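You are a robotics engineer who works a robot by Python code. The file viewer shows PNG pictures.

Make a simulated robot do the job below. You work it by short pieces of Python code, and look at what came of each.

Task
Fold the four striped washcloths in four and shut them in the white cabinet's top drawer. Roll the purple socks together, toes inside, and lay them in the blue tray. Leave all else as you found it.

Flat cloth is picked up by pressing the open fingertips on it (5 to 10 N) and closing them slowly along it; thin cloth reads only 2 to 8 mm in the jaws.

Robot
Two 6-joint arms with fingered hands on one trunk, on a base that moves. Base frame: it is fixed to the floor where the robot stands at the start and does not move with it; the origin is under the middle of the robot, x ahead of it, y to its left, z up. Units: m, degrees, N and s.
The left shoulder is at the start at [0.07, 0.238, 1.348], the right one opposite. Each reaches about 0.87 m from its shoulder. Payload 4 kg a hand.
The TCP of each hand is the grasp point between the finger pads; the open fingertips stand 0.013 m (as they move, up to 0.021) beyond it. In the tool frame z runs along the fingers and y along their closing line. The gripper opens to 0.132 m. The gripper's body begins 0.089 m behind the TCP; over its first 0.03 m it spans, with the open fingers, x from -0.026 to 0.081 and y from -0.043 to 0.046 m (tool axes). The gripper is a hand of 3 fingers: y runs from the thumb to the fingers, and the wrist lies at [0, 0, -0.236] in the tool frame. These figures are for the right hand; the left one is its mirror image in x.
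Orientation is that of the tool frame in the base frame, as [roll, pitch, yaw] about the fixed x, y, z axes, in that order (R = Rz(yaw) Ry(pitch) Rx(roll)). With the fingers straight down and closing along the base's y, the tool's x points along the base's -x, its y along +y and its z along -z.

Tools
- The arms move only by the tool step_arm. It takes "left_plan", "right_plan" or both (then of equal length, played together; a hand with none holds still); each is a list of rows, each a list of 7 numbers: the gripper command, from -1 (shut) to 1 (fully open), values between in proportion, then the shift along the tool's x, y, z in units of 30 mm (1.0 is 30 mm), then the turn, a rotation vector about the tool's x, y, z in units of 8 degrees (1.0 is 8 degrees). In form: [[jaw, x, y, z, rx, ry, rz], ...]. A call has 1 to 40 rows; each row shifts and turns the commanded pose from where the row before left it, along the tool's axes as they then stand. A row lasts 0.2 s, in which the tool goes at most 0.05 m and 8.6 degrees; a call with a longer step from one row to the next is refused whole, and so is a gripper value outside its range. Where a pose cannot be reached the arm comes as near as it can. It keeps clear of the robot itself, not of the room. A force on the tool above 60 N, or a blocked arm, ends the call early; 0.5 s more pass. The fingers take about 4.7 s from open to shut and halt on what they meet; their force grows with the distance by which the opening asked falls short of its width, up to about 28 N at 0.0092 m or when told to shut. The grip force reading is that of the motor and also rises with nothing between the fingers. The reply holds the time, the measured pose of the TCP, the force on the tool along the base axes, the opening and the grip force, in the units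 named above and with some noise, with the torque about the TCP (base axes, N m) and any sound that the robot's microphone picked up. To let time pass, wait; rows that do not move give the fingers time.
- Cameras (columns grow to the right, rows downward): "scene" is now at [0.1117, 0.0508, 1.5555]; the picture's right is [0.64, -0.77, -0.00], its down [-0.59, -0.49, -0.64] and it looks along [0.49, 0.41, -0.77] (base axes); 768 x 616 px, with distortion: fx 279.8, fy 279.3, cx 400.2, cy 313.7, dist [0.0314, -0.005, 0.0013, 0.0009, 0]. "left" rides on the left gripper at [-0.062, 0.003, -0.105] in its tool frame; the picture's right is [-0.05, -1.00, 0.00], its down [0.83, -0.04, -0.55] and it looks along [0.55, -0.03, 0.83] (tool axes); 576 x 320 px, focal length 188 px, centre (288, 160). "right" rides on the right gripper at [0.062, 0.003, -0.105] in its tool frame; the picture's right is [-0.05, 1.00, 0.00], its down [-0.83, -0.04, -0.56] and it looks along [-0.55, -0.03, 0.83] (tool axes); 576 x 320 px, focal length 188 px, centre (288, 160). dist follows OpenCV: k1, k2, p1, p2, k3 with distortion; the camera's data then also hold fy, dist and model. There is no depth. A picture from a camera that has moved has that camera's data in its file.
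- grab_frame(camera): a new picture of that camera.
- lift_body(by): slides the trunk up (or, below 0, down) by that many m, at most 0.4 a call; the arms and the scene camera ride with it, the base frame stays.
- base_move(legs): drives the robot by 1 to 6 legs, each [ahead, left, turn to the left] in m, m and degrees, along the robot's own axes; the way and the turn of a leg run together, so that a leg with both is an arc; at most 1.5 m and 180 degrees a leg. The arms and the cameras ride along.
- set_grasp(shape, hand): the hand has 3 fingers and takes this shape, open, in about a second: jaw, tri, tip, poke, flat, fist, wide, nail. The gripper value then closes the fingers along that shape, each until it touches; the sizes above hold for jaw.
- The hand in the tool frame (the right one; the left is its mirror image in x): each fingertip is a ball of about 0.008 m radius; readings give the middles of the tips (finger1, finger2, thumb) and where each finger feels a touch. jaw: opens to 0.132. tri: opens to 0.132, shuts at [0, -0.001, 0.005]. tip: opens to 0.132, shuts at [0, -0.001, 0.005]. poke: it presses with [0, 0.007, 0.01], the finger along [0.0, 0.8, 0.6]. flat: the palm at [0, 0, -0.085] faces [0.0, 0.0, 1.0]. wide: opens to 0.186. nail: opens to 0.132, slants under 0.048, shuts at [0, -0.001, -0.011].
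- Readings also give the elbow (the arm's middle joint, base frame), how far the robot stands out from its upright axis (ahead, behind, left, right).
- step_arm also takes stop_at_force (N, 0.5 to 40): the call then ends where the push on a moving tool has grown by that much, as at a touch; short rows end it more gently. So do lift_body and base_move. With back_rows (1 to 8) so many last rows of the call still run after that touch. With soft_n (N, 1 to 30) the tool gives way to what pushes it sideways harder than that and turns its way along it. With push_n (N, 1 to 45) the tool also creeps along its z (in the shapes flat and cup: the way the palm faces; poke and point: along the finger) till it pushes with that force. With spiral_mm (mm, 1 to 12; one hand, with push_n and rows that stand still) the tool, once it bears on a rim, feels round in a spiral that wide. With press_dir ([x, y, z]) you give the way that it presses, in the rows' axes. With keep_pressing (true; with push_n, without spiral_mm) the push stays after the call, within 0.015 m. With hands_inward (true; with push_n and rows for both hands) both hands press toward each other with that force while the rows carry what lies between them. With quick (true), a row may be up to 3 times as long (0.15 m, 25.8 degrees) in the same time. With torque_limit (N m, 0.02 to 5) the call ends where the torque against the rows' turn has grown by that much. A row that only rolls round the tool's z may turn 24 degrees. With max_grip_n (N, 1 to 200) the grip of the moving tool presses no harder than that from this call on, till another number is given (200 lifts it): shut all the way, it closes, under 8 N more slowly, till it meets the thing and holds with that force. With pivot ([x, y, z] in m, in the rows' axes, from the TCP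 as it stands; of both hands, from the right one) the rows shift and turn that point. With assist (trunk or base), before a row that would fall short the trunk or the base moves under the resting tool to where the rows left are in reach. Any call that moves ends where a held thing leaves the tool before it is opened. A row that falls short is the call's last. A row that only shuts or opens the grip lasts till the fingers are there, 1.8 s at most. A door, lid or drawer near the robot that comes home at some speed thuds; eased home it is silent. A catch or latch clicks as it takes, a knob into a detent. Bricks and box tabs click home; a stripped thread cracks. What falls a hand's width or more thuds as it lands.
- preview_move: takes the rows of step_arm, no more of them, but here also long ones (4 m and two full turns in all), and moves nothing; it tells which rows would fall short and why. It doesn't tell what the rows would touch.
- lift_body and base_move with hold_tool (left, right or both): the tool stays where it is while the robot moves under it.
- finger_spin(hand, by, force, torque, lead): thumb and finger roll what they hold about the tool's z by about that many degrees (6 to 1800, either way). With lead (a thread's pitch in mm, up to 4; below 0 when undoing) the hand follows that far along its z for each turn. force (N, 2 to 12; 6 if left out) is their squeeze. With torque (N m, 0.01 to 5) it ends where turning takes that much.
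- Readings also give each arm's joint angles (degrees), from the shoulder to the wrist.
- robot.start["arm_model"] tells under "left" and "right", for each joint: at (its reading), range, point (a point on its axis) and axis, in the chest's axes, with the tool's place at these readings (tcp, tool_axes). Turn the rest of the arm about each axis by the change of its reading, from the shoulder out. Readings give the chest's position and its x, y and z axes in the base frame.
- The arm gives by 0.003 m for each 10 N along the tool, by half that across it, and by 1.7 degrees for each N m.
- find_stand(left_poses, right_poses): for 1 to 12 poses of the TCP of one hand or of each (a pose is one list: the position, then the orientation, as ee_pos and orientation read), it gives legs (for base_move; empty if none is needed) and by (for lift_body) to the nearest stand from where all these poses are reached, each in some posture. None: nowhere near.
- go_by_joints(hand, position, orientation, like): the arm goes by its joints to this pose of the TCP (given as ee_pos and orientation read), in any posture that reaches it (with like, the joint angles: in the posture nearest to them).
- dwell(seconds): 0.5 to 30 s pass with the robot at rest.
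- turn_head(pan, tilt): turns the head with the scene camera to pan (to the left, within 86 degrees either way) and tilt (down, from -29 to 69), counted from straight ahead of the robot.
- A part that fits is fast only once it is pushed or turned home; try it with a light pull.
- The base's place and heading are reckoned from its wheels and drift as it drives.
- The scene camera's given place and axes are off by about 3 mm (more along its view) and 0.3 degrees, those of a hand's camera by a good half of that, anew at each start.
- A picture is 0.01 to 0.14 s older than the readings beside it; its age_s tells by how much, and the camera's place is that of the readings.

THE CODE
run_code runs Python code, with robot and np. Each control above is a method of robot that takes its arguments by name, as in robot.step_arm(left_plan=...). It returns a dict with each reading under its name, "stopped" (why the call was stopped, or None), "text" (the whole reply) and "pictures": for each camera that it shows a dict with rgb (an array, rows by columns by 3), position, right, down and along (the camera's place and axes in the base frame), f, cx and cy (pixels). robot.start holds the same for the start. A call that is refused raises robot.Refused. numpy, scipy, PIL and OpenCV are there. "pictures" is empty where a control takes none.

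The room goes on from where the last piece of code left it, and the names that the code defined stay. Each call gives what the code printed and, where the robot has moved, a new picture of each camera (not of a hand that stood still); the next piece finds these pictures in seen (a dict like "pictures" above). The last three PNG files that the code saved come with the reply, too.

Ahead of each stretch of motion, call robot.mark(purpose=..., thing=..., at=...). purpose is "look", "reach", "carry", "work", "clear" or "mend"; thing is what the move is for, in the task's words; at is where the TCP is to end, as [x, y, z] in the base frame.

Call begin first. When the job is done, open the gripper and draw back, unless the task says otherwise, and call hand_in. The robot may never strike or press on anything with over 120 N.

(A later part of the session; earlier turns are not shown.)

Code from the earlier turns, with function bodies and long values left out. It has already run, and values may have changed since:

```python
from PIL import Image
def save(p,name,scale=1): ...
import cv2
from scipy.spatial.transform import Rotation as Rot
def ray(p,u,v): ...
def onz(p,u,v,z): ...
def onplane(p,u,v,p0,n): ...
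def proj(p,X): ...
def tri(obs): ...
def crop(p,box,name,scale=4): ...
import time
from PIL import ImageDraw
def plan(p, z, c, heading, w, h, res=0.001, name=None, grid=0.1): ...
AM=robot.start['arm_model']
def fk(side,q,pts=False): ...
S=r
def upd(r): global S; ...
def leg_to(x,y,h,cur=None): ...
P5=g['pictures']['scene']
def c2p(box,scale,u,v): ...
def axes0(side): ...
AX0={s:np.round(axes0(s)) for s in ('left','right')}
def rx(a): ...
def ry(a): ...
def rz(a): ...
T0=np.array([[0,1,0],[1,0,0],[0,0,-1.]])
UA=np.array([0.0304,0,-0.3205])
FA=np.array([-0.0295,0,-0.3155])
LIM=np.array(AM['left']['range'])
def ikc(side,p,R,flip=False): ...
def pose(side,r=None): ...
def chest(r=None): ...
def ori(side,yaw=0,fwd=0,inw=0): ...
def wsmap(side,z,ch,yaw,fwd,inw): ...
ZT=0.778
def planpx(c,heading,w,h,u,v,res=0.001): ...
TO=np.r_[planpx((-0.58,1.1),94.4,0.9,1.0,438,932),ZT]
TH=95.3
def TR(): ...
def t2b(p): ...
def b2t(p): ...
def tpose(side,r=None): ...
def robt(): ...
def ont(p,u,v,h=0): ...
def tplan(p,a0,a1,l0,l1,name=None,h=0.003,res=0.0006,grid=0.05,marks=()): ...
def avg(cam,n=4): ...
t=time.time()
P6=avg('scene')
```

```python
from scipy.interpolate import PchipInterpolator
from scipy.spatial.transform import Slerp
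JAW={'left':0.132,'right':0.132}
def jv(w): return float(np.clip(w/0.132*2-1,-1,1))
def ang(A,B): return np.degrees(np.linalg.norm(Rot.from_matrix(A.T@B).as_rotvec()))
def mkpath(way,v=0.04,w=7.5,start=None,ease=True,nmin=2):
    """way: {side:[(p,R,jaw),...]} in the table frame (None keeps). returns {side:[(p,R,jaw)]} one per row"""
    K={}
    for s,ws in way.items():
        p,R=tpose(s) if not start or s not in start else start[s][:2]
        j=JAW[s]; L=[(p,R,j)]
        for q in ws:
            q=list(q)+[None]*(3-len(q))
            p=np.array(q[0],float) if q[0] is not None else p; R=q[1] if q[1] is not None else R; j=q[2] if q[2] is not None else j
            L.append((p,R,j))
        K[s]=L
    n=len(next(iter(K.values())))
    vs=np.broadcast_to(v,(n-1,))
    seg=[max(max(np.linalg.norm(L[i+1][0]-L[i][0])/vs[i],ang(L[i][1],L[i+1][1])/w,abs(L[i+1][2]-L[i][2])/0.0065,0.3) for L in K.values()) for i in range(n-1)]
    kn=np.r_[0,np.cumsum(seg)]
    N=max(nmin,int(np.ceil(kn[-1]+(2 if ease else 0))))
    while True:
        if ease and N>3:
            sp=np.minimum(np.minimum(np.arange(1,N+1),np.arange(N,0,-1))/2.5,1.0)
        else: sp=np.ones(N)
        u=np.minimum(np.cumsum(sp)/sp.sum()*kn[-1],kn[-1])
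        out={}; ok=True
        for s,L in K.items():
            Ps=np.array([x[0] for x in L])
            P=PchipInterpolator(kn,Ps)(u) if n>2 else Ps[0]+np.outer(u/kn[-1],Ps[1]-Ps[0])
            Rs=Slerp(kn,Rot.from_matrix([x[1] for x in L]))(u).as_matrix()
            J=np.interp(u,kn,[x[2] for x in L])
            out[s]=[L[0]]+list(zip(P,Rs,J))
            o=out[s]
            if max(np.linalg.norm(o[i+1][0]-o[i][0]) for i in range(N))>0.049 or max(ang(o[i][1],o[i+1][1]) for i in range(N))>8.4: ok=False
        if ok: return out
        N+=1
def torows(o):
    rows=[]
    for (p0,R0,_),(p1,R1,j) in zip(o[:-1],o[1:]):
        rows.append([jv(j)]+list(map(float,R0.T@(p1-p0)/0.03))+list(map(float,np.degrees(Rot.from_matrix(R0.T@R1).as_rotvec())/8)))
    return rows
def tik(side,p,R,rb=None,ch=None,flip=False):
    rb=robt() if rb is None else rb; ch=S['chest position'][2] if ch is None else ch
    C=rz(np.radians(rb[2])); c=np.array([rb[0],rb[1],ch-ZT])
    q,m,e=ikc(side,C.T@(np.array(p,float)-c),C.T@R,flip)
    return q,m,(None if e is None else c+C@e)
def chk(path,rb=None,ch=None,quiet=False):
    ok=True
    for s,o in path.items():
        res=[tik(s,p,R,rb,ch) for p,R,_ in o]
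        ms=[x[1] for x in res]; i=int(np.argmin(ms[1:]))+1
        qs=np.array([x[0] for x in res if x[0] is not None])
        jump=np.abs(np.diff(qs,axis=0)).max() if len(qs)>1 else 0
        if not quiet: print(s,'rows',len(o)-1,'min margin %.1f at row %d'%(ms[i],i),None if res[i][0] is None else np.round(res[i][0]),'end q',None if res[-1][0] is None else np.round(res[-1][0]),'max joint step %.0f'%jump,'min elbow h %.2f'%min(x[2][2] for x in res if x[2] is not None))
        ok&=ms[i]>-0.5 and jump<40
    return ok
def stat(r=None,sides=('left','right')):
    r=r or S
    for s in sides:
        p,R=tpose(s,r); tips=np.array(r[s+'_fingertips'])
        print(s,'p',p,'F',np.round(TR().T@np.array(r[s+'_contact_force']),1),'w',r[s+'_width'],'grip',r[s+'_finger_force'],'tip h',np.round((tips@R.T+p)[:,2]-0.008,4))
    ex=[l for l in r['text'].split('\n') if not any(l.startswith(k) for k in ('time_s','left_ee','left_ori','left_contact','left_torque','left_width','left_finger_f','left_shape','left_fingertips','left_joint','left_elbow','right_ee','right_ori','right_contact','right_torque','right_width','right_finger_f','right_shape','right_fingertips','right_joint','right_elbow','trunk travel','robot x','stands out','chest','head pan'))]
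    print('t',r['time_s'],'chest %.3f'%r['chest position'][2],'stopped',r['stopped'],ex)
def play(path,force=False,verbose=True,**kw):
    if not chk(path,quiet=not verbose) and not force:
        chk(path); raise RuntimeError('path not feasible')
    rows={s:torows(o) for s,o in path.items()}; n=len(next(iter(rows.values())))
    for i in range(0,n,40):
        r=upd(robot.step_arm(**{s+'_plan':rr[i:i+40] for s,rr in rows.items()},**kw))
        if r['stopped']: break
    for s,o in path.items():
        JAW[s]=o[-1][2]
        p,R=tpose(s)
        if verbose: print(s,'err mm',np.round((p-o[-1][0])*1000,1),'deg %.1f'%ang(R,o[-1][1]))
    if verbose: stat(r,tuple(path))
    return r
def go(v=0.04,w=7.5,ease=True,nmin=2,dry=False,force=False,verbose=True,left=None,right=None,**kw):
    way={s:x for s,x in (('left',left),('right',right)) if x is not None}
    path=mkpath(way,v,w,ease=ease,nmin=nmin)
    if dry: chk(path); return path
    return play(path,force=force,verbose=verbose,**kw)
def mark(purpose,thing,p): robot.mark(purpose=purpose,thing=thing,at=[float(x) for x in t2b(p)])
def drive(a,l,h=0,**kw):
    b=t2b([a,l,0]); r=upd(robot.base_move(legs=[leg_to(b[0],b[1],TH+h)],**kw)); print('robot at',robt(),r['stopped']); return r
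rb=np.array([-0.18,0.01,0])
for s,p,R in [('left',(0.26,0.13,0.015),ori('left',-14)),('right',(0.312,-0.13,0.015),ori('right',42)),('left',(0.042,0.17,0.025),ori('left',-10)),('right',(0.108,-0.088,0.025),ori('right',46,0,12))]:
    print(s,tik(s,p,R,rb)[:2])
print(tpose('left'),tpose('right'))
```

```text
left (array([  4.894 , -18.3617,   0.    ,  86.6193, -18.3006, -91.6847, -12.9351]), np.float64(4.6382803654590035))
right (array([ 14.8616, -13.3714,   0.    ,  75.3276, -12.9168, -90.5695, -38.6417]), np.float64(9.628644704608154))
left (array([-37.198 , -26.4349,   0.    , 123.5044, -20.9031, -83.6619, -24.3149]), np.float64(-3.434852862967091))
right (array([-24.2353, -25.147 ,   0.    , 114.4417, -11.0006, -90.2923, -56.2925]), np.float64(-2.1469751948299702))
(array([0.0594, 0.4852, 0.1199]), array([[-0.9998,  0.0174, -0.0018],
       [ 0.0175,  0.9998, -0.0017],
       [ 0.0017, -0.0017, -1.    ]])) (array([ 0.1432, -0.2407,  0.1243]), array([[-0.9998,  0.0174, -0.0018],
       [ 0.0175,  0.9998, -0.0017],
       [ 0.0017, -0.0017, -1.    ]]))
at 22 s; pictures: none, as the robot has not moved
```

```python
mark('reach','purple sock',(0.26,0.13,0.03))
drive(-0.18,0.008,0)
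upd(robot.lift_body(by=0.06)); print(S['chest position'])
t=time.time()
r=go(left=[((0.25,0.17,0.12),ori('left',-8),0.075),((0.259,0.13,0.06),ori('left',-14),0.06)],
     right=[((0.30,-0.14,0.12),ori('right',46),0.075),((0.310,-0.128,0.06),ori('right',42),0.06)])
print(time.time()-t)
print(r['left_fingertips'],r['right_fingertips'],r['left_joint angles'],r['right_joint angles'])
P=avg('scene',2); tplan(P,-0.06,0.66,-0.36,0.36,'a1.png',res=0.0008)
```

```text
robot at [-0.1843  0.01   -0.1   ] None
[-0.5523, 0.4881, 1.4074]
left rows 18 min margin 4.8 at row 9 [  -0.   10.    0.  110.   10. -110.   36.] end q [  6. -17.   0.  83. -17. -89. -12.] max joint step 10 min elbow h 0.31
right rows 18 min margin 0.2 at row 1 [   7.   -1.    0.  107.   -1. -115.  -89.] end q [ 16. -13.   0.  71. -13. -88. -38.] max joint step 6 min elbow h 0.32
left err mm [-47.  176.4 105.4] deg 53.3
right err mm [-37.8 -56.  108.9] deg 26.4
left p [0.212  0.3064 0.1654] F [-0.2  0.4  0.4] w 0.0994 grip 0.1 tip h [0.152  0.1523 0.1534]
right p [ 0.2722 -0.184   0.1689] F [ 0.2 -0.   0.3] w 0.1 grip 0.0 tip h [0.1559 0.156  0.1567]
t 27.9 chest 1.407 stopped None ["right hand out of reach, approached as far as the arm can: row 8 (row 8: the arm would meet the robot's body; short by 0.003 m and 1.0 degrees)", "left joints allow a turn about the tool's z of: [210.0, -120.0]", "right joints allow a turn about the tool's z of: [240.0, -100.0]"]
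3.0321691036224365
[[-0.0117, 0.0583, 0.0051], [0.0119, 0.059, 0.0048], [-0.0002, -0.0604, 0.0043]] [[0.0115, 0.0589, 0.0049], [-0.0119, 0.0591, 0.0048], [-0.0004, -0.0609, 0.0043]] [-2.4, 16.3, 0.0, 113.5, 17.5, -110.3, 46.5] [8.7, -9.7, 0.0, 102.3, -10.3, -110.6, -70.9]
at 28 s; pictures: scene, right, left, a1.png
```

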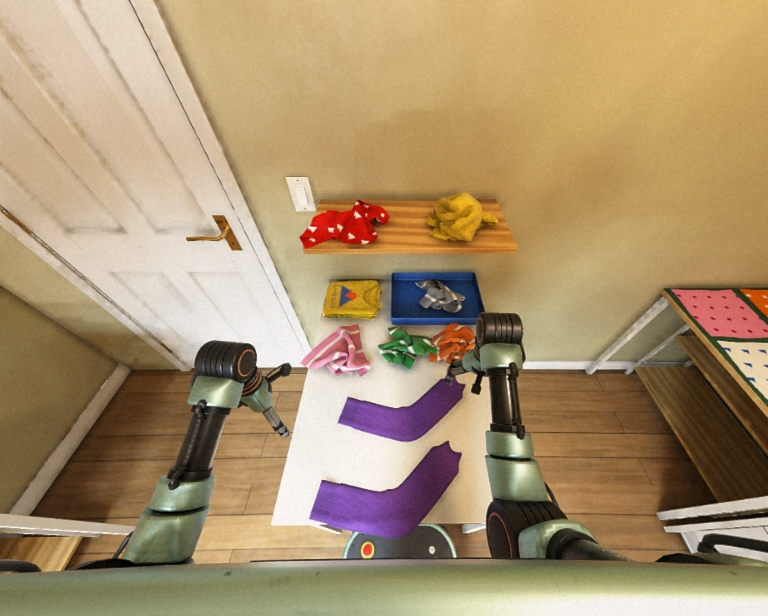

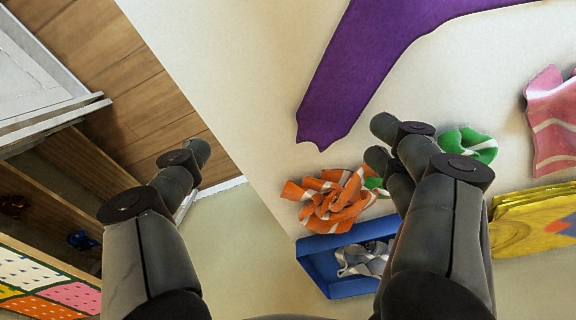

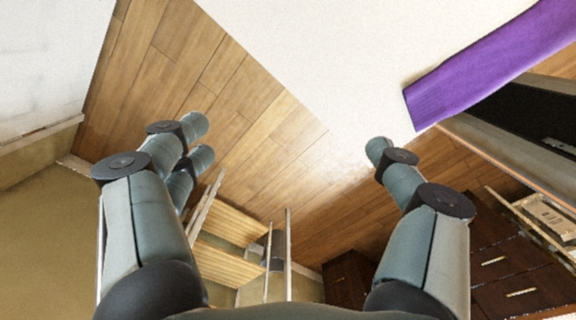

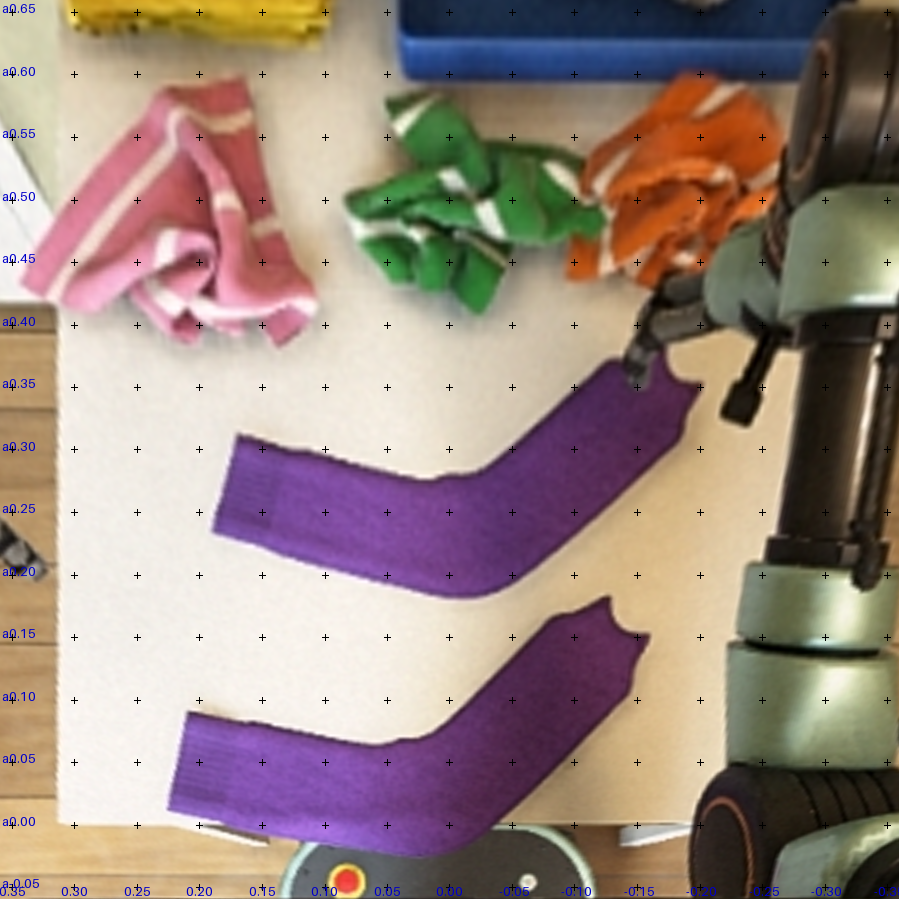

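```python
def pv(side,p,R,via=()):
    o=[(*tpose(side),0.06)]+[(np.array(a,float),b,0.06) for a,b in via]+[(np.array(p,float),R,0.06)]
    return robot.preview_move(**{side+'_plan':torows(o)})
t=time.time()
for s,p,R in [('right',(0.310,-0.128,0.06),ori('right',42)),('right',(0.310,-0.128,0.015),ori('right',42)),('left',(0.259,0.13,0.015),ori('left',-14)),('right',(0.108,-0.088,0.025),ori('right',46,0,12)),('right',(0.108,-0.15,0.025),ori('right',46,0,0))]:
    x=pv(s,p,R); print(tik(s,p,R)[0],{k:v for k,v in x.items() if k!='pictures'})
print(time.time()-t)
```

```text
[ 15.7782 -13.1402   0.      71.3885 -12.6478 -87.6279 -37.9357] {'stopped': None, 'text': "right hand would fall short: row 1 (row 1: the arm would meet the robot's body; short by 0.125 m and 26.0 degrees; no clear posture reaches the last pose from here; it does with the base 0.071 m ahead and 0.071 to the left; it does with the tool turned by [-11.0, 10.0, 0.0] degrees about the base axes; with assist the robot looks for a place from which the rows are in reach)\nright fingertips at the last pose, as now bent (base frame): [[-0.512, 1.02, 0.834], [-0.496, 1.038, 0.834], [-0.417, 0.948, 0.835]]", 'right hand would fall short': "row 1 (row 1: the arm would meet the robot's body; short by 0.125 m and 26.0 degrees; no clear posture reaches the last pose from here; it does with the base 0.071 m ahead and 0.071 to the left; it does with the tool turned by [-11.0, 10.0, 0.0] degrees about the base axes; with assist the robot looks for a place from which the rows are in reach)", 'right fingertips at the last pose, as now bent (base frame)': [[-0.512, 1.02, 0.834], [-0.496, 1.038, 0.834], [-0.417, 0.948, 0.835]]}
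[ 17.8546 -11.7354   0.      60.3928 -11.3815 -78.822  -36.2209] {'stopped': None, 'text': "right hand would fall short: row 1 (row 1: the arm would meet the robot's body; short by 0.163 m and 26.0 degrees; no clear posture reaches the last pose from here; it does with the base 0.071 m ahead and 0.071 to the left; it does with the tool turned by [-1.0, 15.0, 0.0] degrees about the base axes; with assist the robot looks for a place from which the rows are in reach)\nright fingertips at the last pose, as now bent (base frame): [[-0.513, 1.02, 0.789], [-0.496, 1.038, 0.789], [-0.417, 0.948, 0.79]]", 'right hand would fall short': "row 1 (row 1: the arm would meet the robot's body; short by 0.163 m and 26.0 degrees; no clear posture reaches the last pose from here; it does with the base 0.071 m ahead and 0.071 to the left; it does with the tool turned by [-1.0, 15.0, 0.0] degrees about the base axes; with assist the robot looks for a place from which the rows are in reach)", 'right fingertips at the last pose, as now bent (base frame)': [[-0.513, 1.02, 0.789], [-0.496, 1.038, 0.789], [-0.417, 0.948, 0.79]]}
[  7.2835 -15.2298   0.      73.4109 -15.2853 -81.2714  -9.5483] {'stopped': None, 'text': "left hand would fall short: row 1 (row 1: the arm would meet the robot's body; short by 0.073 m and 16.0 degrees; no clear posture reaches the last pose from here; it does with the base -0.071 m ahead and -0.071 to the left; it does with the tool turned by [9.0, -12.0, 0.0] degrees about the base axes; with assist the robot looks for a place from which the rows are in reach)\nleft fingertips at the last pose, as now bent (base frame): [[-0.692, 0.971, 0.789], [-0.715, 0.975, 0.789], [-0.722, 0.856, 0.789]]", 'left hand would fall short': "row 1 (row 1: the arm would meet the robot's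 body; short by 0.073 m and 16.0 degrees; no clear posture reaches the last pose from here; it does with the base -0.071 m ahead and -0.071 to the left; it does with the tool turned by [9.0, -12.0, 0.0] degrees about the base axes; with assist the robot looks for a place from which the rows are in reach)", 'left fingertips at the last pose, as now bent (base frame)': [[-0.692, 0.971, 0.789], [-0.715, 0.975, 0.789], [-0.722, 0.856, 0.789]]}
[-21.2235 -19.1256   0.     102.1574  -5.9421 -81.3715 -52.049 ] {'stopped': None, 'text': "right hand would fall short: row 1 (row 1: the arm would meet the robot's body; short by 0.234 m and 25.0 degrees; no clear posture reaches the last pose from here; it does with the base 0.071 m ahead and 0.071 to the left; it does with the tool turned by [-11.0, 9.0, 2.0] degrees about the base axes; with assist the robot looks for a place from which the rows are in reach)\nright fingertips at the last pose, as now bent (base frame): [[-0.536, 0.812, 0.81], [-0.521, 0.83, 0.806], [-0.437, 0.746, 0.791]]", 'right hand would fall short': "row 1 (row 1: the arm would meet the robot's body; short by 0.234 m and 25.0 degrees; no clear posture reaches the last pose from here; it does with the base 0.071 m ahead and 0.071 to the left; it does with the tool turned by [-11.0, 9.0, 2.0] degrees about the base axes; with assist the robot looks for a place from which the rows are in reach)", 'right fingertips at the last pose, as now bent (base frame)': [[-0.536, 0.812, 0.81], [-0.521, 0.83, 0.806], [-0.437, 0.746, 0.791]]}
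[-21.3528 -16.9496   0.     103.8582 -15.9158 -81.9451 -50.144 ] {'stopped': None, 'text': "right hand would fall short: row 1 (row 1: the arm would meet the robot's body; short by 0.217 m and 22.0 degrees; no clear posture reaches the last pose from here; it does with the base 0.071 m ahead and 0.071 to the left; it does with the tool turned by [-12.0, 9.0, 0.0] degrees about the base axes; with assist the robot looks for a place from which the rows are in reach)\nright fingertips at the last pose, as now bent (base frame): [[-0.474, 0.817, 0.799], [-0.459, 0.836, 0.799], [-0.374, 0.752, 0.8]]", 'right hand would fall short': "row 1 (row 1: the arm would meet the robot's body; short by 0.217 m and 22.0 degrees; no clear posture reaches the last pose from here; it does with the base 0.071 m ahead and 0.071 to the left; it does with the tool turned by [-12.0, 9.0, 0.0] degrees about the base axes; with assist the robot looks for a place from which the rows are in reach)", 'right fingertips at the last pose, as now bent (base frame)': [[-0.474, 0.817, 0.799], [-0.459, 0.836, 0.799], [-0.374, 0.752, 0.8]]}
1.2710974216461182
at 28 s; pictures: scene
```

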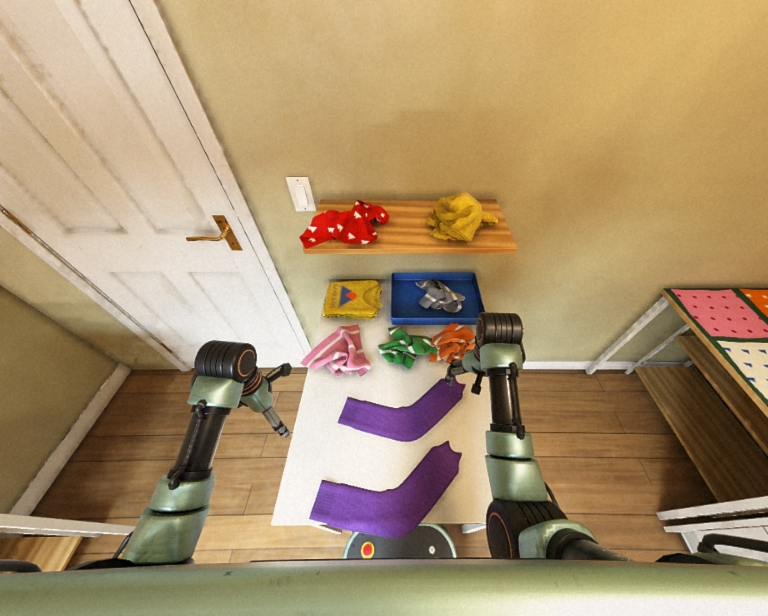

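```python
def qpose(side,q):
    p,R=fk(side,q); c,C=chest(); return b2t(c+C@p),TR().T@C@R
def pvq(side,q):
    q0=np.array(S[side+'_joint angles'],float); qm=np.array(q,float); qm[1]=5; q1=q0.copy(); q1[1]=5
    via=[qpose(side,q1)]+[qpose(side,q1+(qm-q1)*k) for k in (0.33,0.66,1)]
    x=pv(side,*qpose(side,q),via=via); return x['text'].split('\n')[0]
t=time.time()
for pt,e in [(-30,115),(-10,100),(10,80),(30,70),(50,70),(70,50)]:
    lo,hi=-3.,-24.
    for k in range(5):
        m=(lo+hi)/2; tx=pvq('right',[pt,m,0,e,0,-80,-50])
        if 'fall short' in tx: hi=m; last=tx
        else: lo=m
    print(pt,e,round(lo,1),last[:130])
print(tx,time.time()-t)
```

```text
-30 115 -9.6 right hand would fall short: row 5 (row 5: the arm would meet the robot's body; short by 0.008 m and 1.0 degrees; the last pose is
-10 100 -10.2 right hand would fall short: row 5 (row 5: the arm would meet the robot's body; short by 0.007 m and 1.0 degrees; the last pose is
10 80 -9.6 right hand would fall short: row 5 (row 5: the arm would meet the robot's body; short by 0.004 m and 0.0 degrees; the last pose is
30 70 -13.5 right hand would fall short: row 5 (row 5: the arm would meet the robot's body; short by 0.011 m and 1.0 degrees; the last pose is
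50 70 -18.8 right hand would fall short: row 5 (row 5: the arm would meet the robot's body; short by 0.008 m and 1.0 degrees; the last pose is
70 50 -22.7 right hand would fall short: row 5 (row 5: the arm would meet the robot's body; short by 0.013 m and 1.0 degrees; the last pose is
right hand would fall short: row 5 (row 5: the arm would meet the robot's body; short by 0.013 m and 1.0 degrees; the last pose is in reach with the trunk moved by -0.05 m; with assist the robot looks for a place from which the rows are in reach) 5.004199504852295
at 28 s; pictures: scene
```

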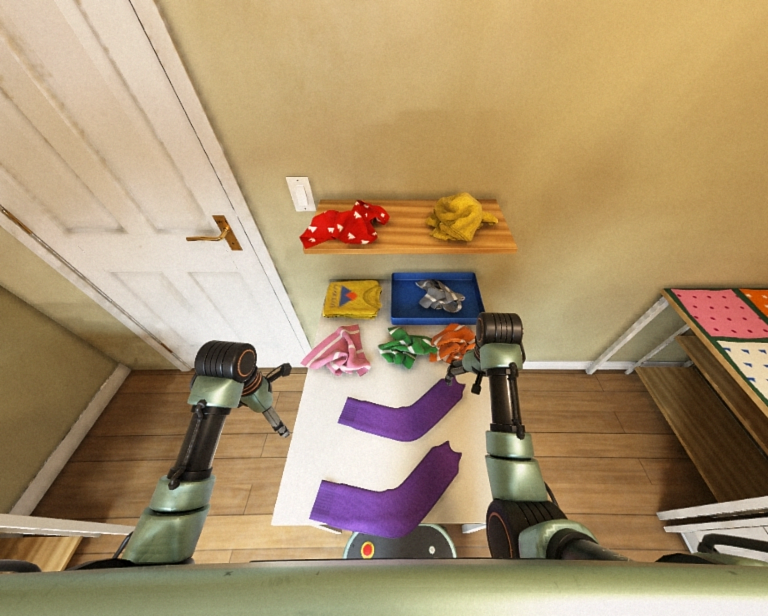

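```python
_ikc0=ikc
def ikc(side,p,R,flip=False):
    q,m,e=_ikc0(side,p,R,flip)
    if q is not None:
        m=min(m,q[1]-np.interp(q[0],[15,30,50,70],[-9.3,-13,-18.3,-22.3]))
    return q,m,e
JAW={'left':0.1,'right':0.1}
r=upd(robot.set_grasp(shape='tip',hand='right')); print(r['right_fingertips'],r['right_width'],r['right_shape'])
```

```text
[[0.0117, 0.0728, 0.0053], [-0.0127, 0.0736, 0.005], [-0.0003, -0.0754, 0.0038]] 0.1302 tip
at 29 s; pictures: scene, right
```

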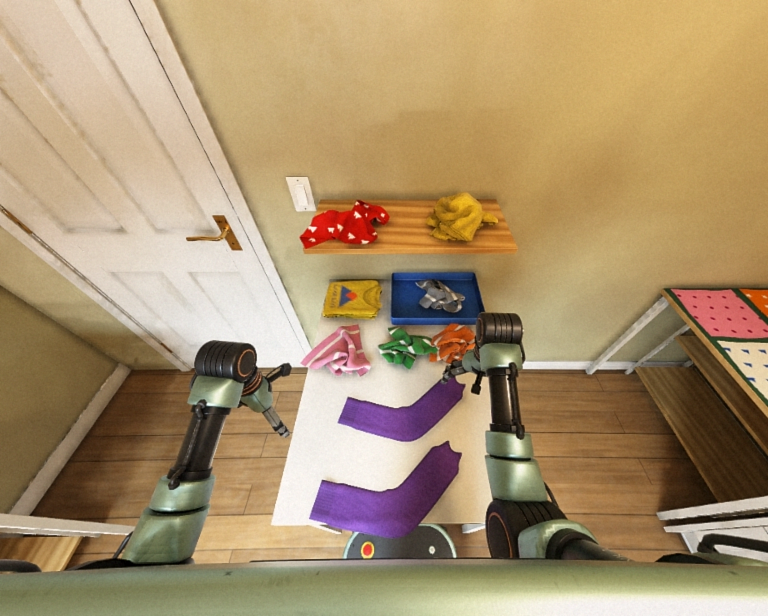

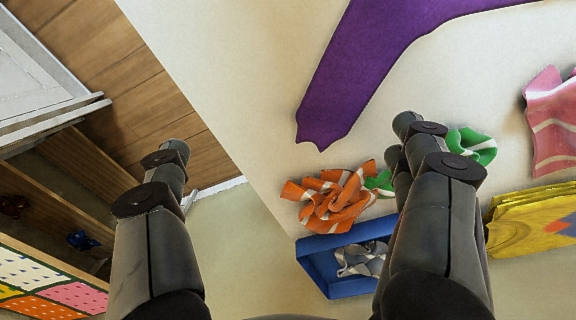

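```python
JAW['right']=0.132
def ori2(yaw,lean=0,pitch=0):
    "tool y points to yaw; lean>0: fingers lean to the left of the closing direction (about the closing axis); pitch>0: fingers lean toward tool +y"
    return rz(np.radians(yaw))@rx(np.radians(lean))@ry(-np.radians(pitch))@T0
def minlean(side,p,yaw,mg=1.0,rb=None,ch=None,pitch=0):
    for l in sorted(range(-60,61),key=abs):
        if tik(side,p,ori2(yaw,l,pitch),rb,ch)[1]>mg: return l
for s,p,y in [('left',(0.264,0.15,0.013),-14),('left',(0.264,0.15,0.07),-14),('right',(0.326,-0.148,0.013),42),('right',(0.326,-0.148,0.07),42),('left',(0.046,0.19,0.025),-10),('right',(0.122,-0.106,0.025),46),('right',(0.122,-0.106,0.07),46)]:
    print(s,p,minlean(s,p,y))
```

```text
left (0.264, 0.15, 0.013) -8
left (0.264, 0.15, 0.07) -11
right (0.326, -0.148, 0.013) 0
right (0.326, -0.148, 0.07) 3
left (0.046, 0.19, 0.025) -6
right (0.122, -0.106, 0.025) 26
right (0.122, -0.106, 0.07) 28
at 29 s; pictures: none, as the robot has not moved
```

```python
r=go(left=[((0.26,0.175,0.10),ori2(-5,-10),0.07),((0.264,0.155,0.045),ori2(-14,-9),0.055)],
     right=[((0.315,-0.165,0.10),ori2(46,2),0.08),((0.326,-0.148,0.045),ori2(42,2),0.055)])
print(r['left_fingertips'],r['right_fingertips'],r['left_joint angles'],r['right_joint angles'])
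P=avg('scene',2); tplan(P,-0.06,0.66,-0.36,0.36,'a1.png',res=0.0008)
```

```text
left rows 14 min margin 1.6 at row 14 [  8.  -8.   0.  79.   1. -90. -13.] end q [  8.  -8.   0.  79.   1. -90. -13.] max joint step 7 min elbow h 0.31
right rows 14 min margin 0.1 at row 1 [  10.   -9.    0.  100.  -10. -110.  -69.] end q [ 20.  -9.   0.  63.  -7. -85. -38.] max joint step 4 min elbow h 0.32
left err mm [ 0.4 -0.5  0.6] deg 0.4
right err mm [ 0.2  0.3 -0.1] deg 0.1
left p [0.2644 0.1545 0.0456] F [0.5 0.7 0.7] w 0.0552 grip 0.2 tip h [0.0348 0.0307 0.0339]
right p [ 0.3262 -0.1477  0.0449] F [0.  0.  0.5] w 0.0507 grip 0.0 tip h [0.0328 0.0308 0.0333]
t 32.2 chest 1.407 stopped None ["left joints allow a turn about the tool's z of: [160.0, -180.0]", "right joints allow a turn about the tool's z of: [210.0, -130.0]"]
[[-0.0116, 0.0352, 0.0049], [0.0127, 0.0351, 0.0052], [-0.0003, -0.0372, 0.0035]] [[0.0121, 0.0341, 0.0045], [-0.0126, 0.0347, 0.0057], [0.0001, -0.0322, 0.0036]] [6.6, -7.7, 0.0, 81.9, 1.2, -90.1, -12.8] [19.1, -9.3, 0.0, 65.4, -7.3, -85.9, -38.6]
at 32 s; pictures: scene, right, left, a1.png
```

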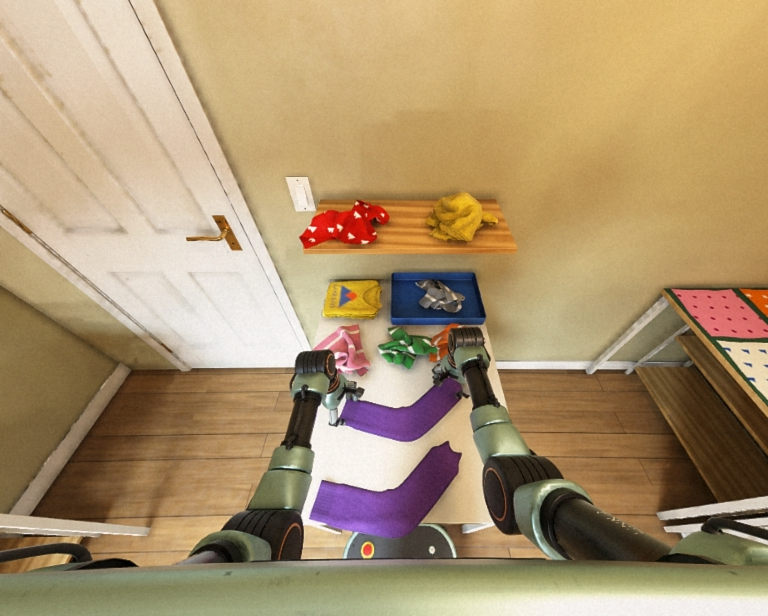

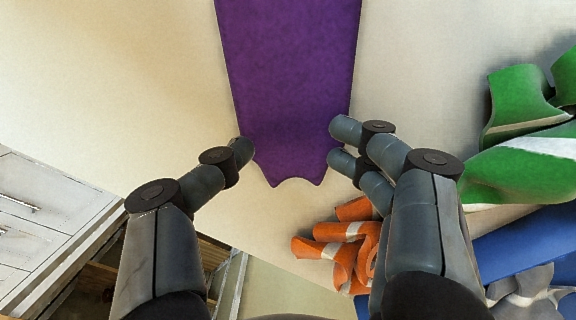

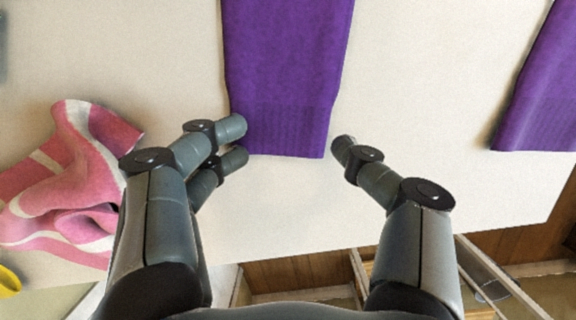

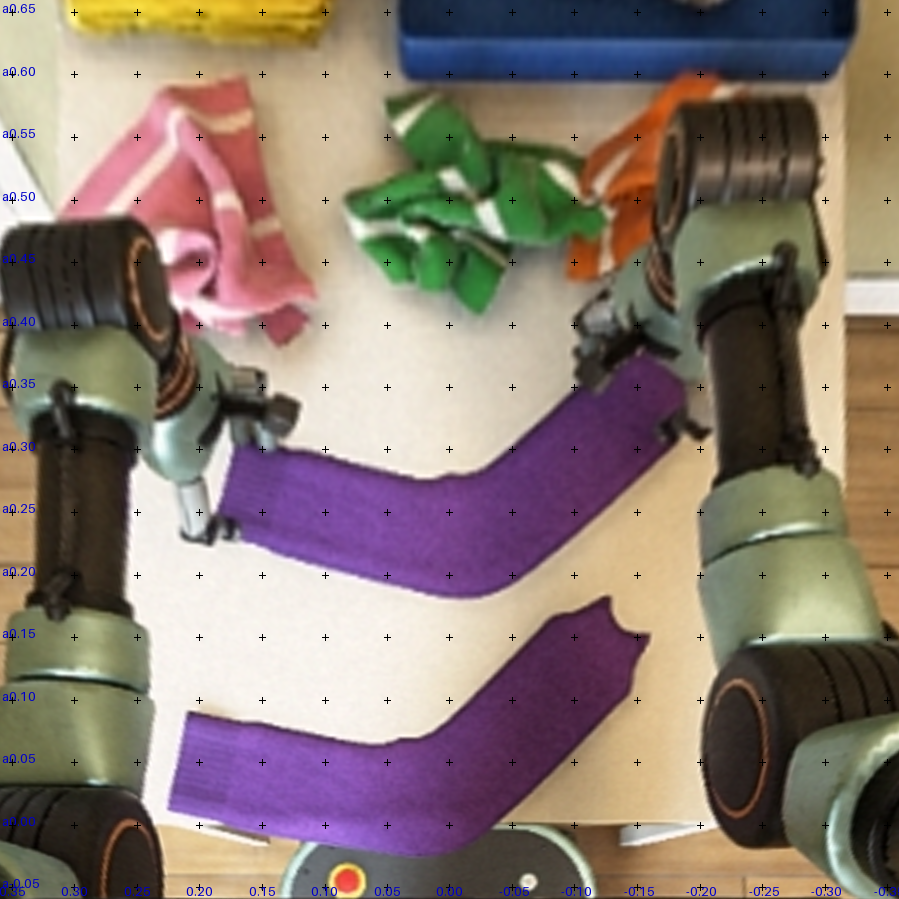

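```python
r=go(left=[((0.264,0.152,0.008),ori2(-14,-9),0.046)],right=[((0.326,-0.148,0.006),ori2(42,1),0.048)],v=0.005,ease=False,stop_at_force=3)
```

```text
left rows 8 min margin 1.6 at row 1 [  8.  -8.   0.  79.   1. -89. -13.] end q [ 10.  -7.   0.  71.   2. -82. -13.] max joint step 1 min elbow h 0.32
right rows 8 min margin 1.8 at row 1 [ 21.  -9.   0.  62.  -7. -84. -38.] end q [ 22.  -9.   0.  53.  -7. -76. -37.] max joint step 1 min elbow h 0.34
left err mm [ 0.6  1.1 11.4] deg 0.2
right err mm [ 1.2 -0.4 11.9] deg 0.3
left p [0.2646 0.1531 0.0194] F [0.5 0.7 0.5] w 0.0398 grip 7.5 tip h [0.0088 0.0052 0.0098]
right p [ 0.3272 -0.1484  0.0179] F [0.1 0.1 1.3] w 0.0493 grip 0.0 tip h [0.0056 0.0049 0.0057]
t 34.2 chest 1.407 stopped stopped in row 7 (right hand): the force on the tool changed by as much as was asked; the commanded pose now lies on the row's line, as far along as the tool got ["left joints allow a turn about the tool's z of: [160.0, -180.0]", "right joints allow a turn about the tool's z of: [210.0, -130.0]", "stopped in row 7 (right hand): the force on the tool changed by as much as was asked; the commanded pose now lies on the row's line, as far along as the tool got"]
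at 34 s; pictures: scene, right, left
```

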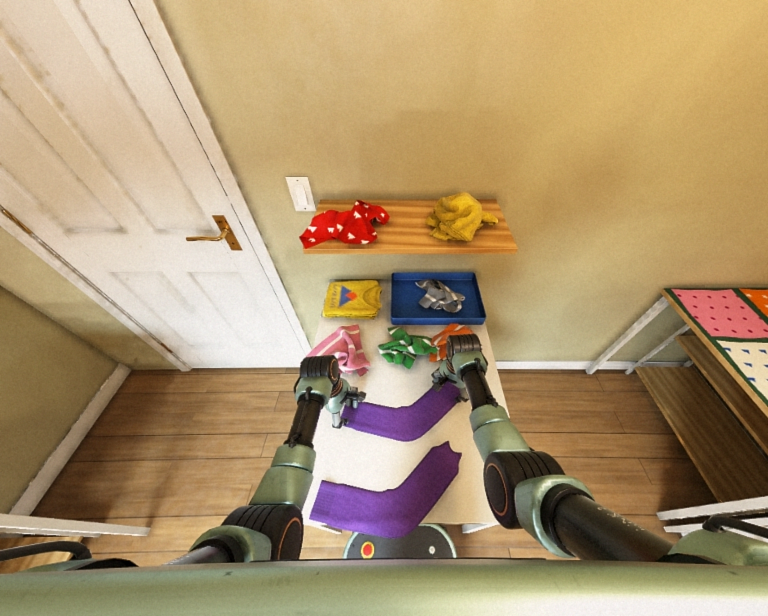

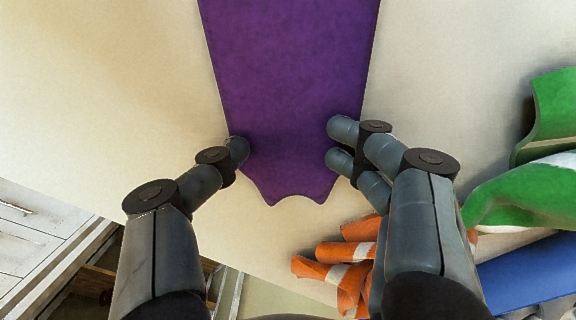

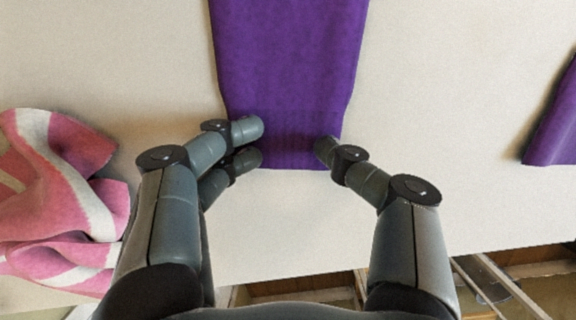

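```python
def pinch(sides,n=6,pre=3,step=0.004,post=3,**kw):
    ws={s:S[s+'_width'] for s in sides}; N=int(np.ceil(max(ws.values())/step))
    pl={s+'_plan':[[jv(ws[s]),0,0,0,0,0,0]]*pre+[[jv(ws[s]*(1-(i+1)/N)),0,0,0,0,0,0] for i in range(N)]+[[-1,0,0,0,0,0,0]]*post for s in sides}
    r=upd(robot.step_arm(**pl,push_n=n,**kw))
    for s in sides: JAW[s]=0
    stat(r,sides); return r
mark('reach','purple sock',(0.264,0.152,0.015))
r=pinch(('left','right'))
print(r['left_fingertips'],r['right_fingertips'])
```

```text
left p [0.2643 0.1525 0.0186] F [-1.   0.8  6.4] w 0.0269 grip 0.1 tip h [0.0074 0.0038 0.0057]
right p [ 0.3273 -0.1484  0.0179] F [-0.4 -0.4  3.6] w 0.0386 grip 0.2 tip h [0.0042 0.0051 0.0056]
t 39.9 chest 1.407 stopped stopped in row 7 (left hand): the held thing left the tool; the commanded pose is now the measured one ['left_mean force: [-0.79, 0.32, 5.55]', 'right_mean force: [-0.19, 0.05, 5.92]', "left joints allow a turn about the tool's z of: [160.0, -180.0]", "right joints allow a turn about the tool's z of: [210.0, -130.0]", 'stopped in row 7 (left hand): the held thing left the tool; the commanded pose is now the measured one']
[[-0.0121, 0.0207, 0.0051], [0.0127, 0.0208, 0.0049], [0.0002, -0.0231, 0.0049]] [[0.0112, 0.0281, 0.006], [-0.012, 0.0276, 0.0046], [-0.0003, -0.0293, 0.0042]]
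at 40 s; pictures: scene, right, left
```

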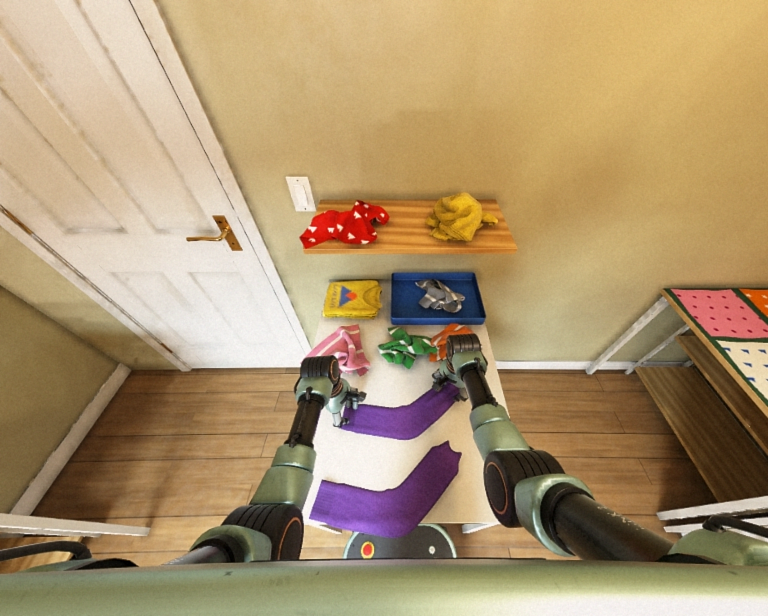

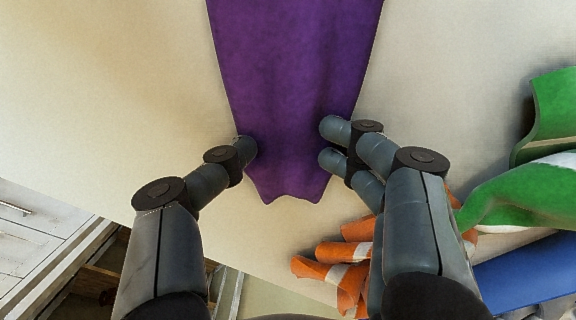

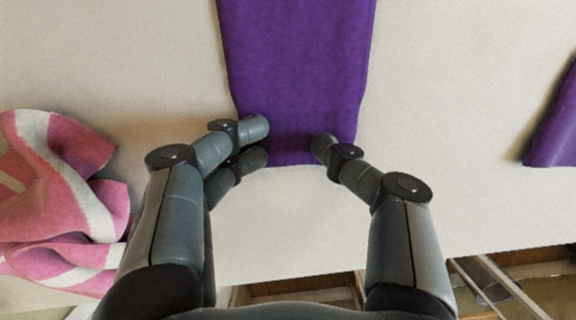

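```python
t=time.time()
r=pinch(('left','right'),pre=1,step=0.005,post=2)
print(r['left_fingertips'],r['right_fingertips'],time.time()-t)
```

```text
left p [0.2646 0.1525 0.0166] F [0.8 0.4 5.3] w 0.0036 grip 28.3 tip h [0.0094 0.0045 0.0085]
right p [ 0.3283 -0.1478  0.0155] F [0.8 0.6 5.5] w 0.0076 grip 28.3 tip h [0.0053 0.0047 0.0054]
t 47.0 chest 1.407 stopped None ['left_mean force: [-0.45, 0.73, 5.31]', 'right_mean force: [-0.43, 0.12, 5.25]', "left joints allow a turn about the tool's z of: [160.0, -180.0]", "right joints allow a turn about the tool's z of: [210.0, -130.0]"]
[[-0.0133, -0.0008, 0.0012], [0.0117, 0.0067, 0.0023], [0.0002, -0.004, 0.0001]] [[0.0118, 0.0085, 0.0025], [-0.0114, 0.007, 0.0026], [-0.0001, -0.0083, 0.0021]] 71.50961542129517
at 47 s; pictures: scene, right, left
```

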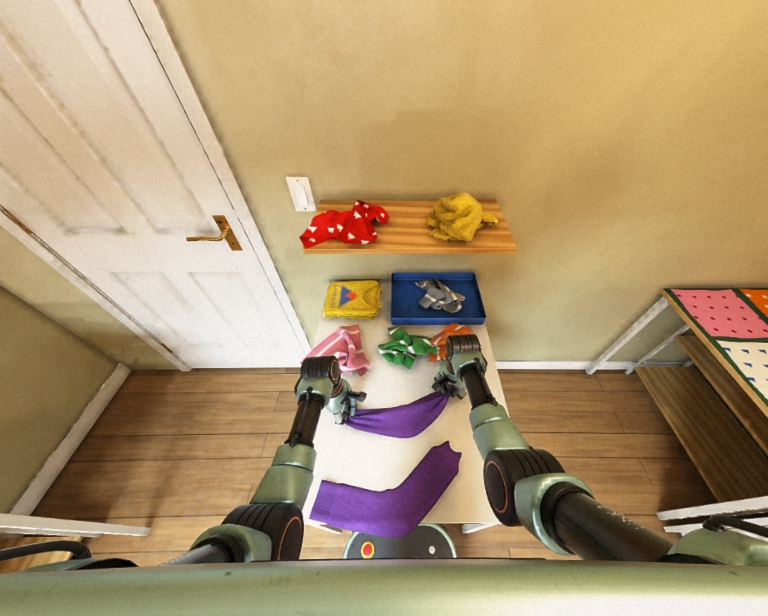

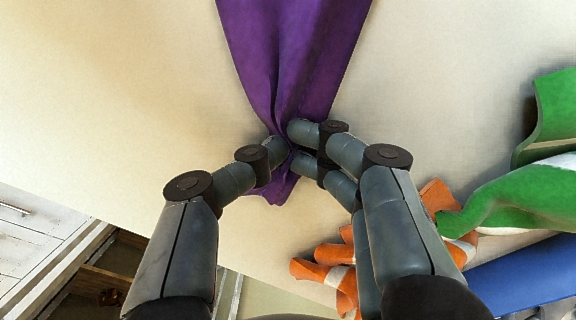

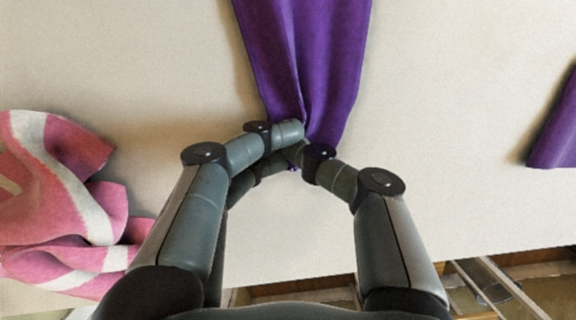

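```python
def mininw(side,p,yaw,fwd=0,mg=1.5,rb=None,ch=None,lo=0):
    for l in range(lo,75):
        if tik(side,p,ori(side,yaw,fwd,l),rb,ch)[1]>mg: return l
    return None
def A(side,p,yaw,fwd=0,jaw=None,lo=0,mg=1.5):
    l=mininw(side,p,yaw,fwd,mg,lo=lo); 
    if l is None: raise RuntimeError(('no lean',side,p,yaw,fwd))
    return (p,ori(side,yaw,fwd,l),jaw)
print(mininw('right',(0.12,-0.106,0.1),46),mininw('left',(0.04,0.19,0.1),-10))
mark('carry','purple sock',(0.04,0.19,0.09))
r=go(left=[A('left',(0.25,0.154,0.08),-14,lo=12),A('left',(0.15,0.172,0.11),-12,lo=12),A('left',(0.04,0.19,0.10),-10,lo=12)],
     right=[A('right',(0.315,-0.146,0.08),42),A('right',(0.22,-0.126,0.11),44),A('right',(0.116,-0.104,0.10),46)],v=0.025)
P=avg('scene',2); tplan(P,-0.06,0.46,-0.3,0.3,'a1.png',res=0.0006)
```

```text
24 9
left rows 14 min margin 1.7 at row 1 [  9.  -8.   0.  76.   1. -86. -13.] end q [-35.  -2.   0. 127.  10. -92. -11.] max joint step 6 min elbow h 0.31
right rows 14 min margin 2.0 at row 3 [ 17.  -8.   0.  73.  -2. -90. -40.] end q [-21.  -7.   0. 115.  19. -95. -47.] max joint step 7 min elbow h 0.31
left err mm [-0.2  0.1 -2.8] deg 0.3
right err mm [-0.8  0.8 -2.9] deg 0.3
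left p [0.0398 0.1901 0.0972] F [0.9 0.7 0. ] w 0.0031 grip 28.2 tip h [0.0908 0.0847 0.0889]
right p [ 0.1152 -0.1032  0.0971] F [ 0.6  0.  -0.3] w 0.007 grip 27.8 tip h [0.0913 0.0855 0.0848]
t 50.8 chest 1.407 stopped None ["left joints allow a turn about the tool's z of: [160.0, -180.0]", "right joints allow a turn about the tool's z of: [220.0, -120.0]"]
at 51 s; pictures: scene, right, left, a1.png
```

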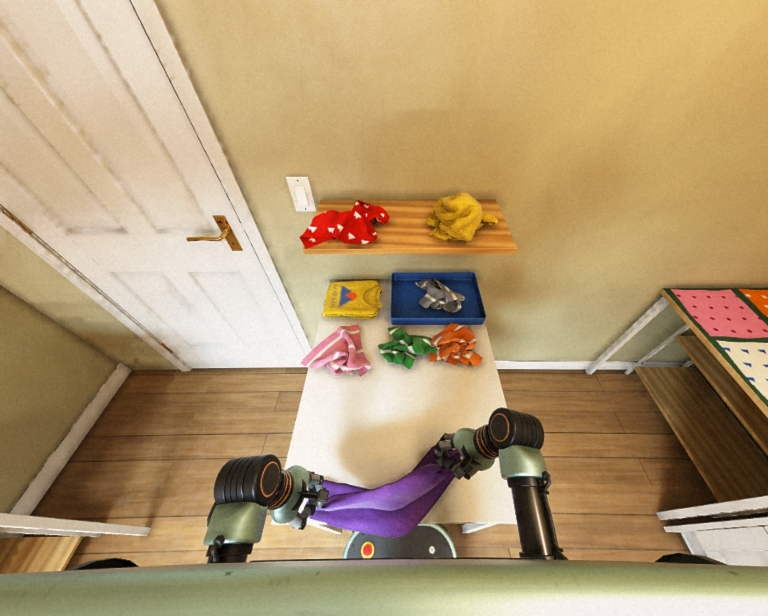

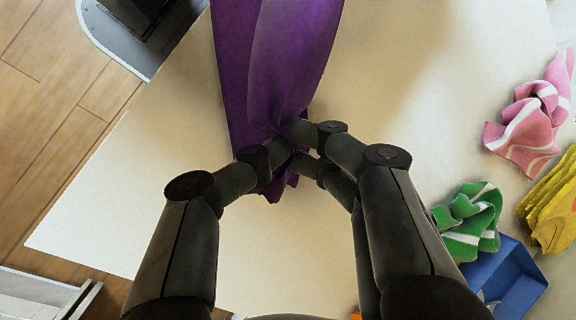

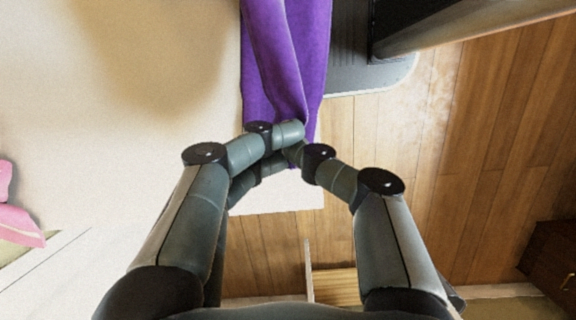

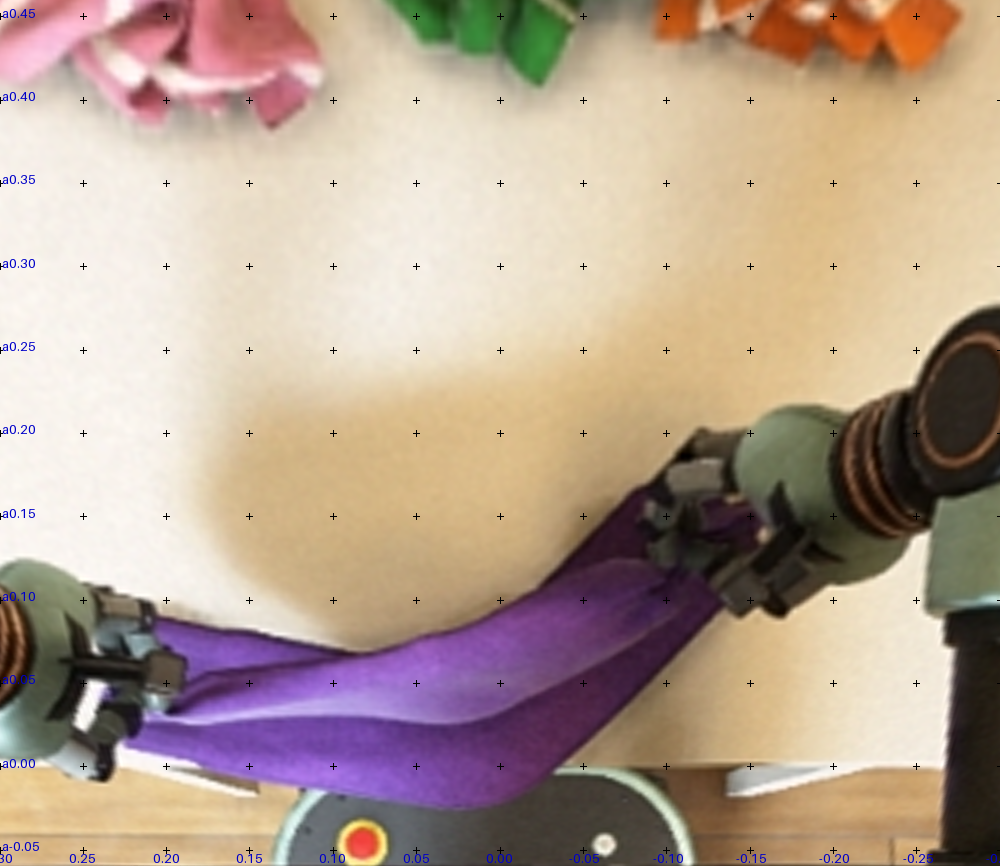

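```python
mark('carry','purple sock',(0.046,0.19,0.025))
r=go(left=[A('left',(0.012,0.192,0.085),-10,lo=10),A('left',(0.022,0.192,0.05),-10,lo=8),A('left',(0.046,0.191,0.027),-10,lo=7)],
     right=[A('right',(0.085,-0.110,0.085),46),A('right',(0.097,-0.108,0.05),46),A('right',(0.123,-0.104,0.028),46)],v=0.015)
P=avg('scene',2); tplan(P,-0.06,0.3,-0.3,0.3,'a1.png',res=0.0006)
```

```text
left rows 9 min margin 2.8 at row 9 [-32.  -7.   0. 112.   1. -81. -14.] end q [-32.  -7.   0. 112.   1. -81. -14.] max joint step 3 min elbow h 0.34
right rows 9 min margin 1.6 at row 4 [-26.  -8.   0. 114.  16. -90. -50.] end q [-18.  -7.   0. 100.  15. -83. -50.] max joint step 4 min elbow h 0.32
left err mm [0.  0.2 0.1] deg 0.3
right err mm [ 1.2 -0.1 -0.3] deg 0.3
left p [0.046  0.1912 0.0271] F [0.3 0.7 0.9] w 0.0031 grip 27.6 tip h [0.0195 0.0156 0.0189]
right p [ 0.1242 -0.1041  0.0277] F [ 0.5  0.1 -0.1] w 0.007 grip 27.9 tip h [0.0213 0.0162 0.0155]
t 53.6 chest 1.407 stopped None ["left joints allow a turn about the tool's z of: [150.0, -180.0]", "right joints allow a turn about the tool's z of: [220.0, -120.0]"]
at 54 s; pictures: scene, right, left, a1.png
```

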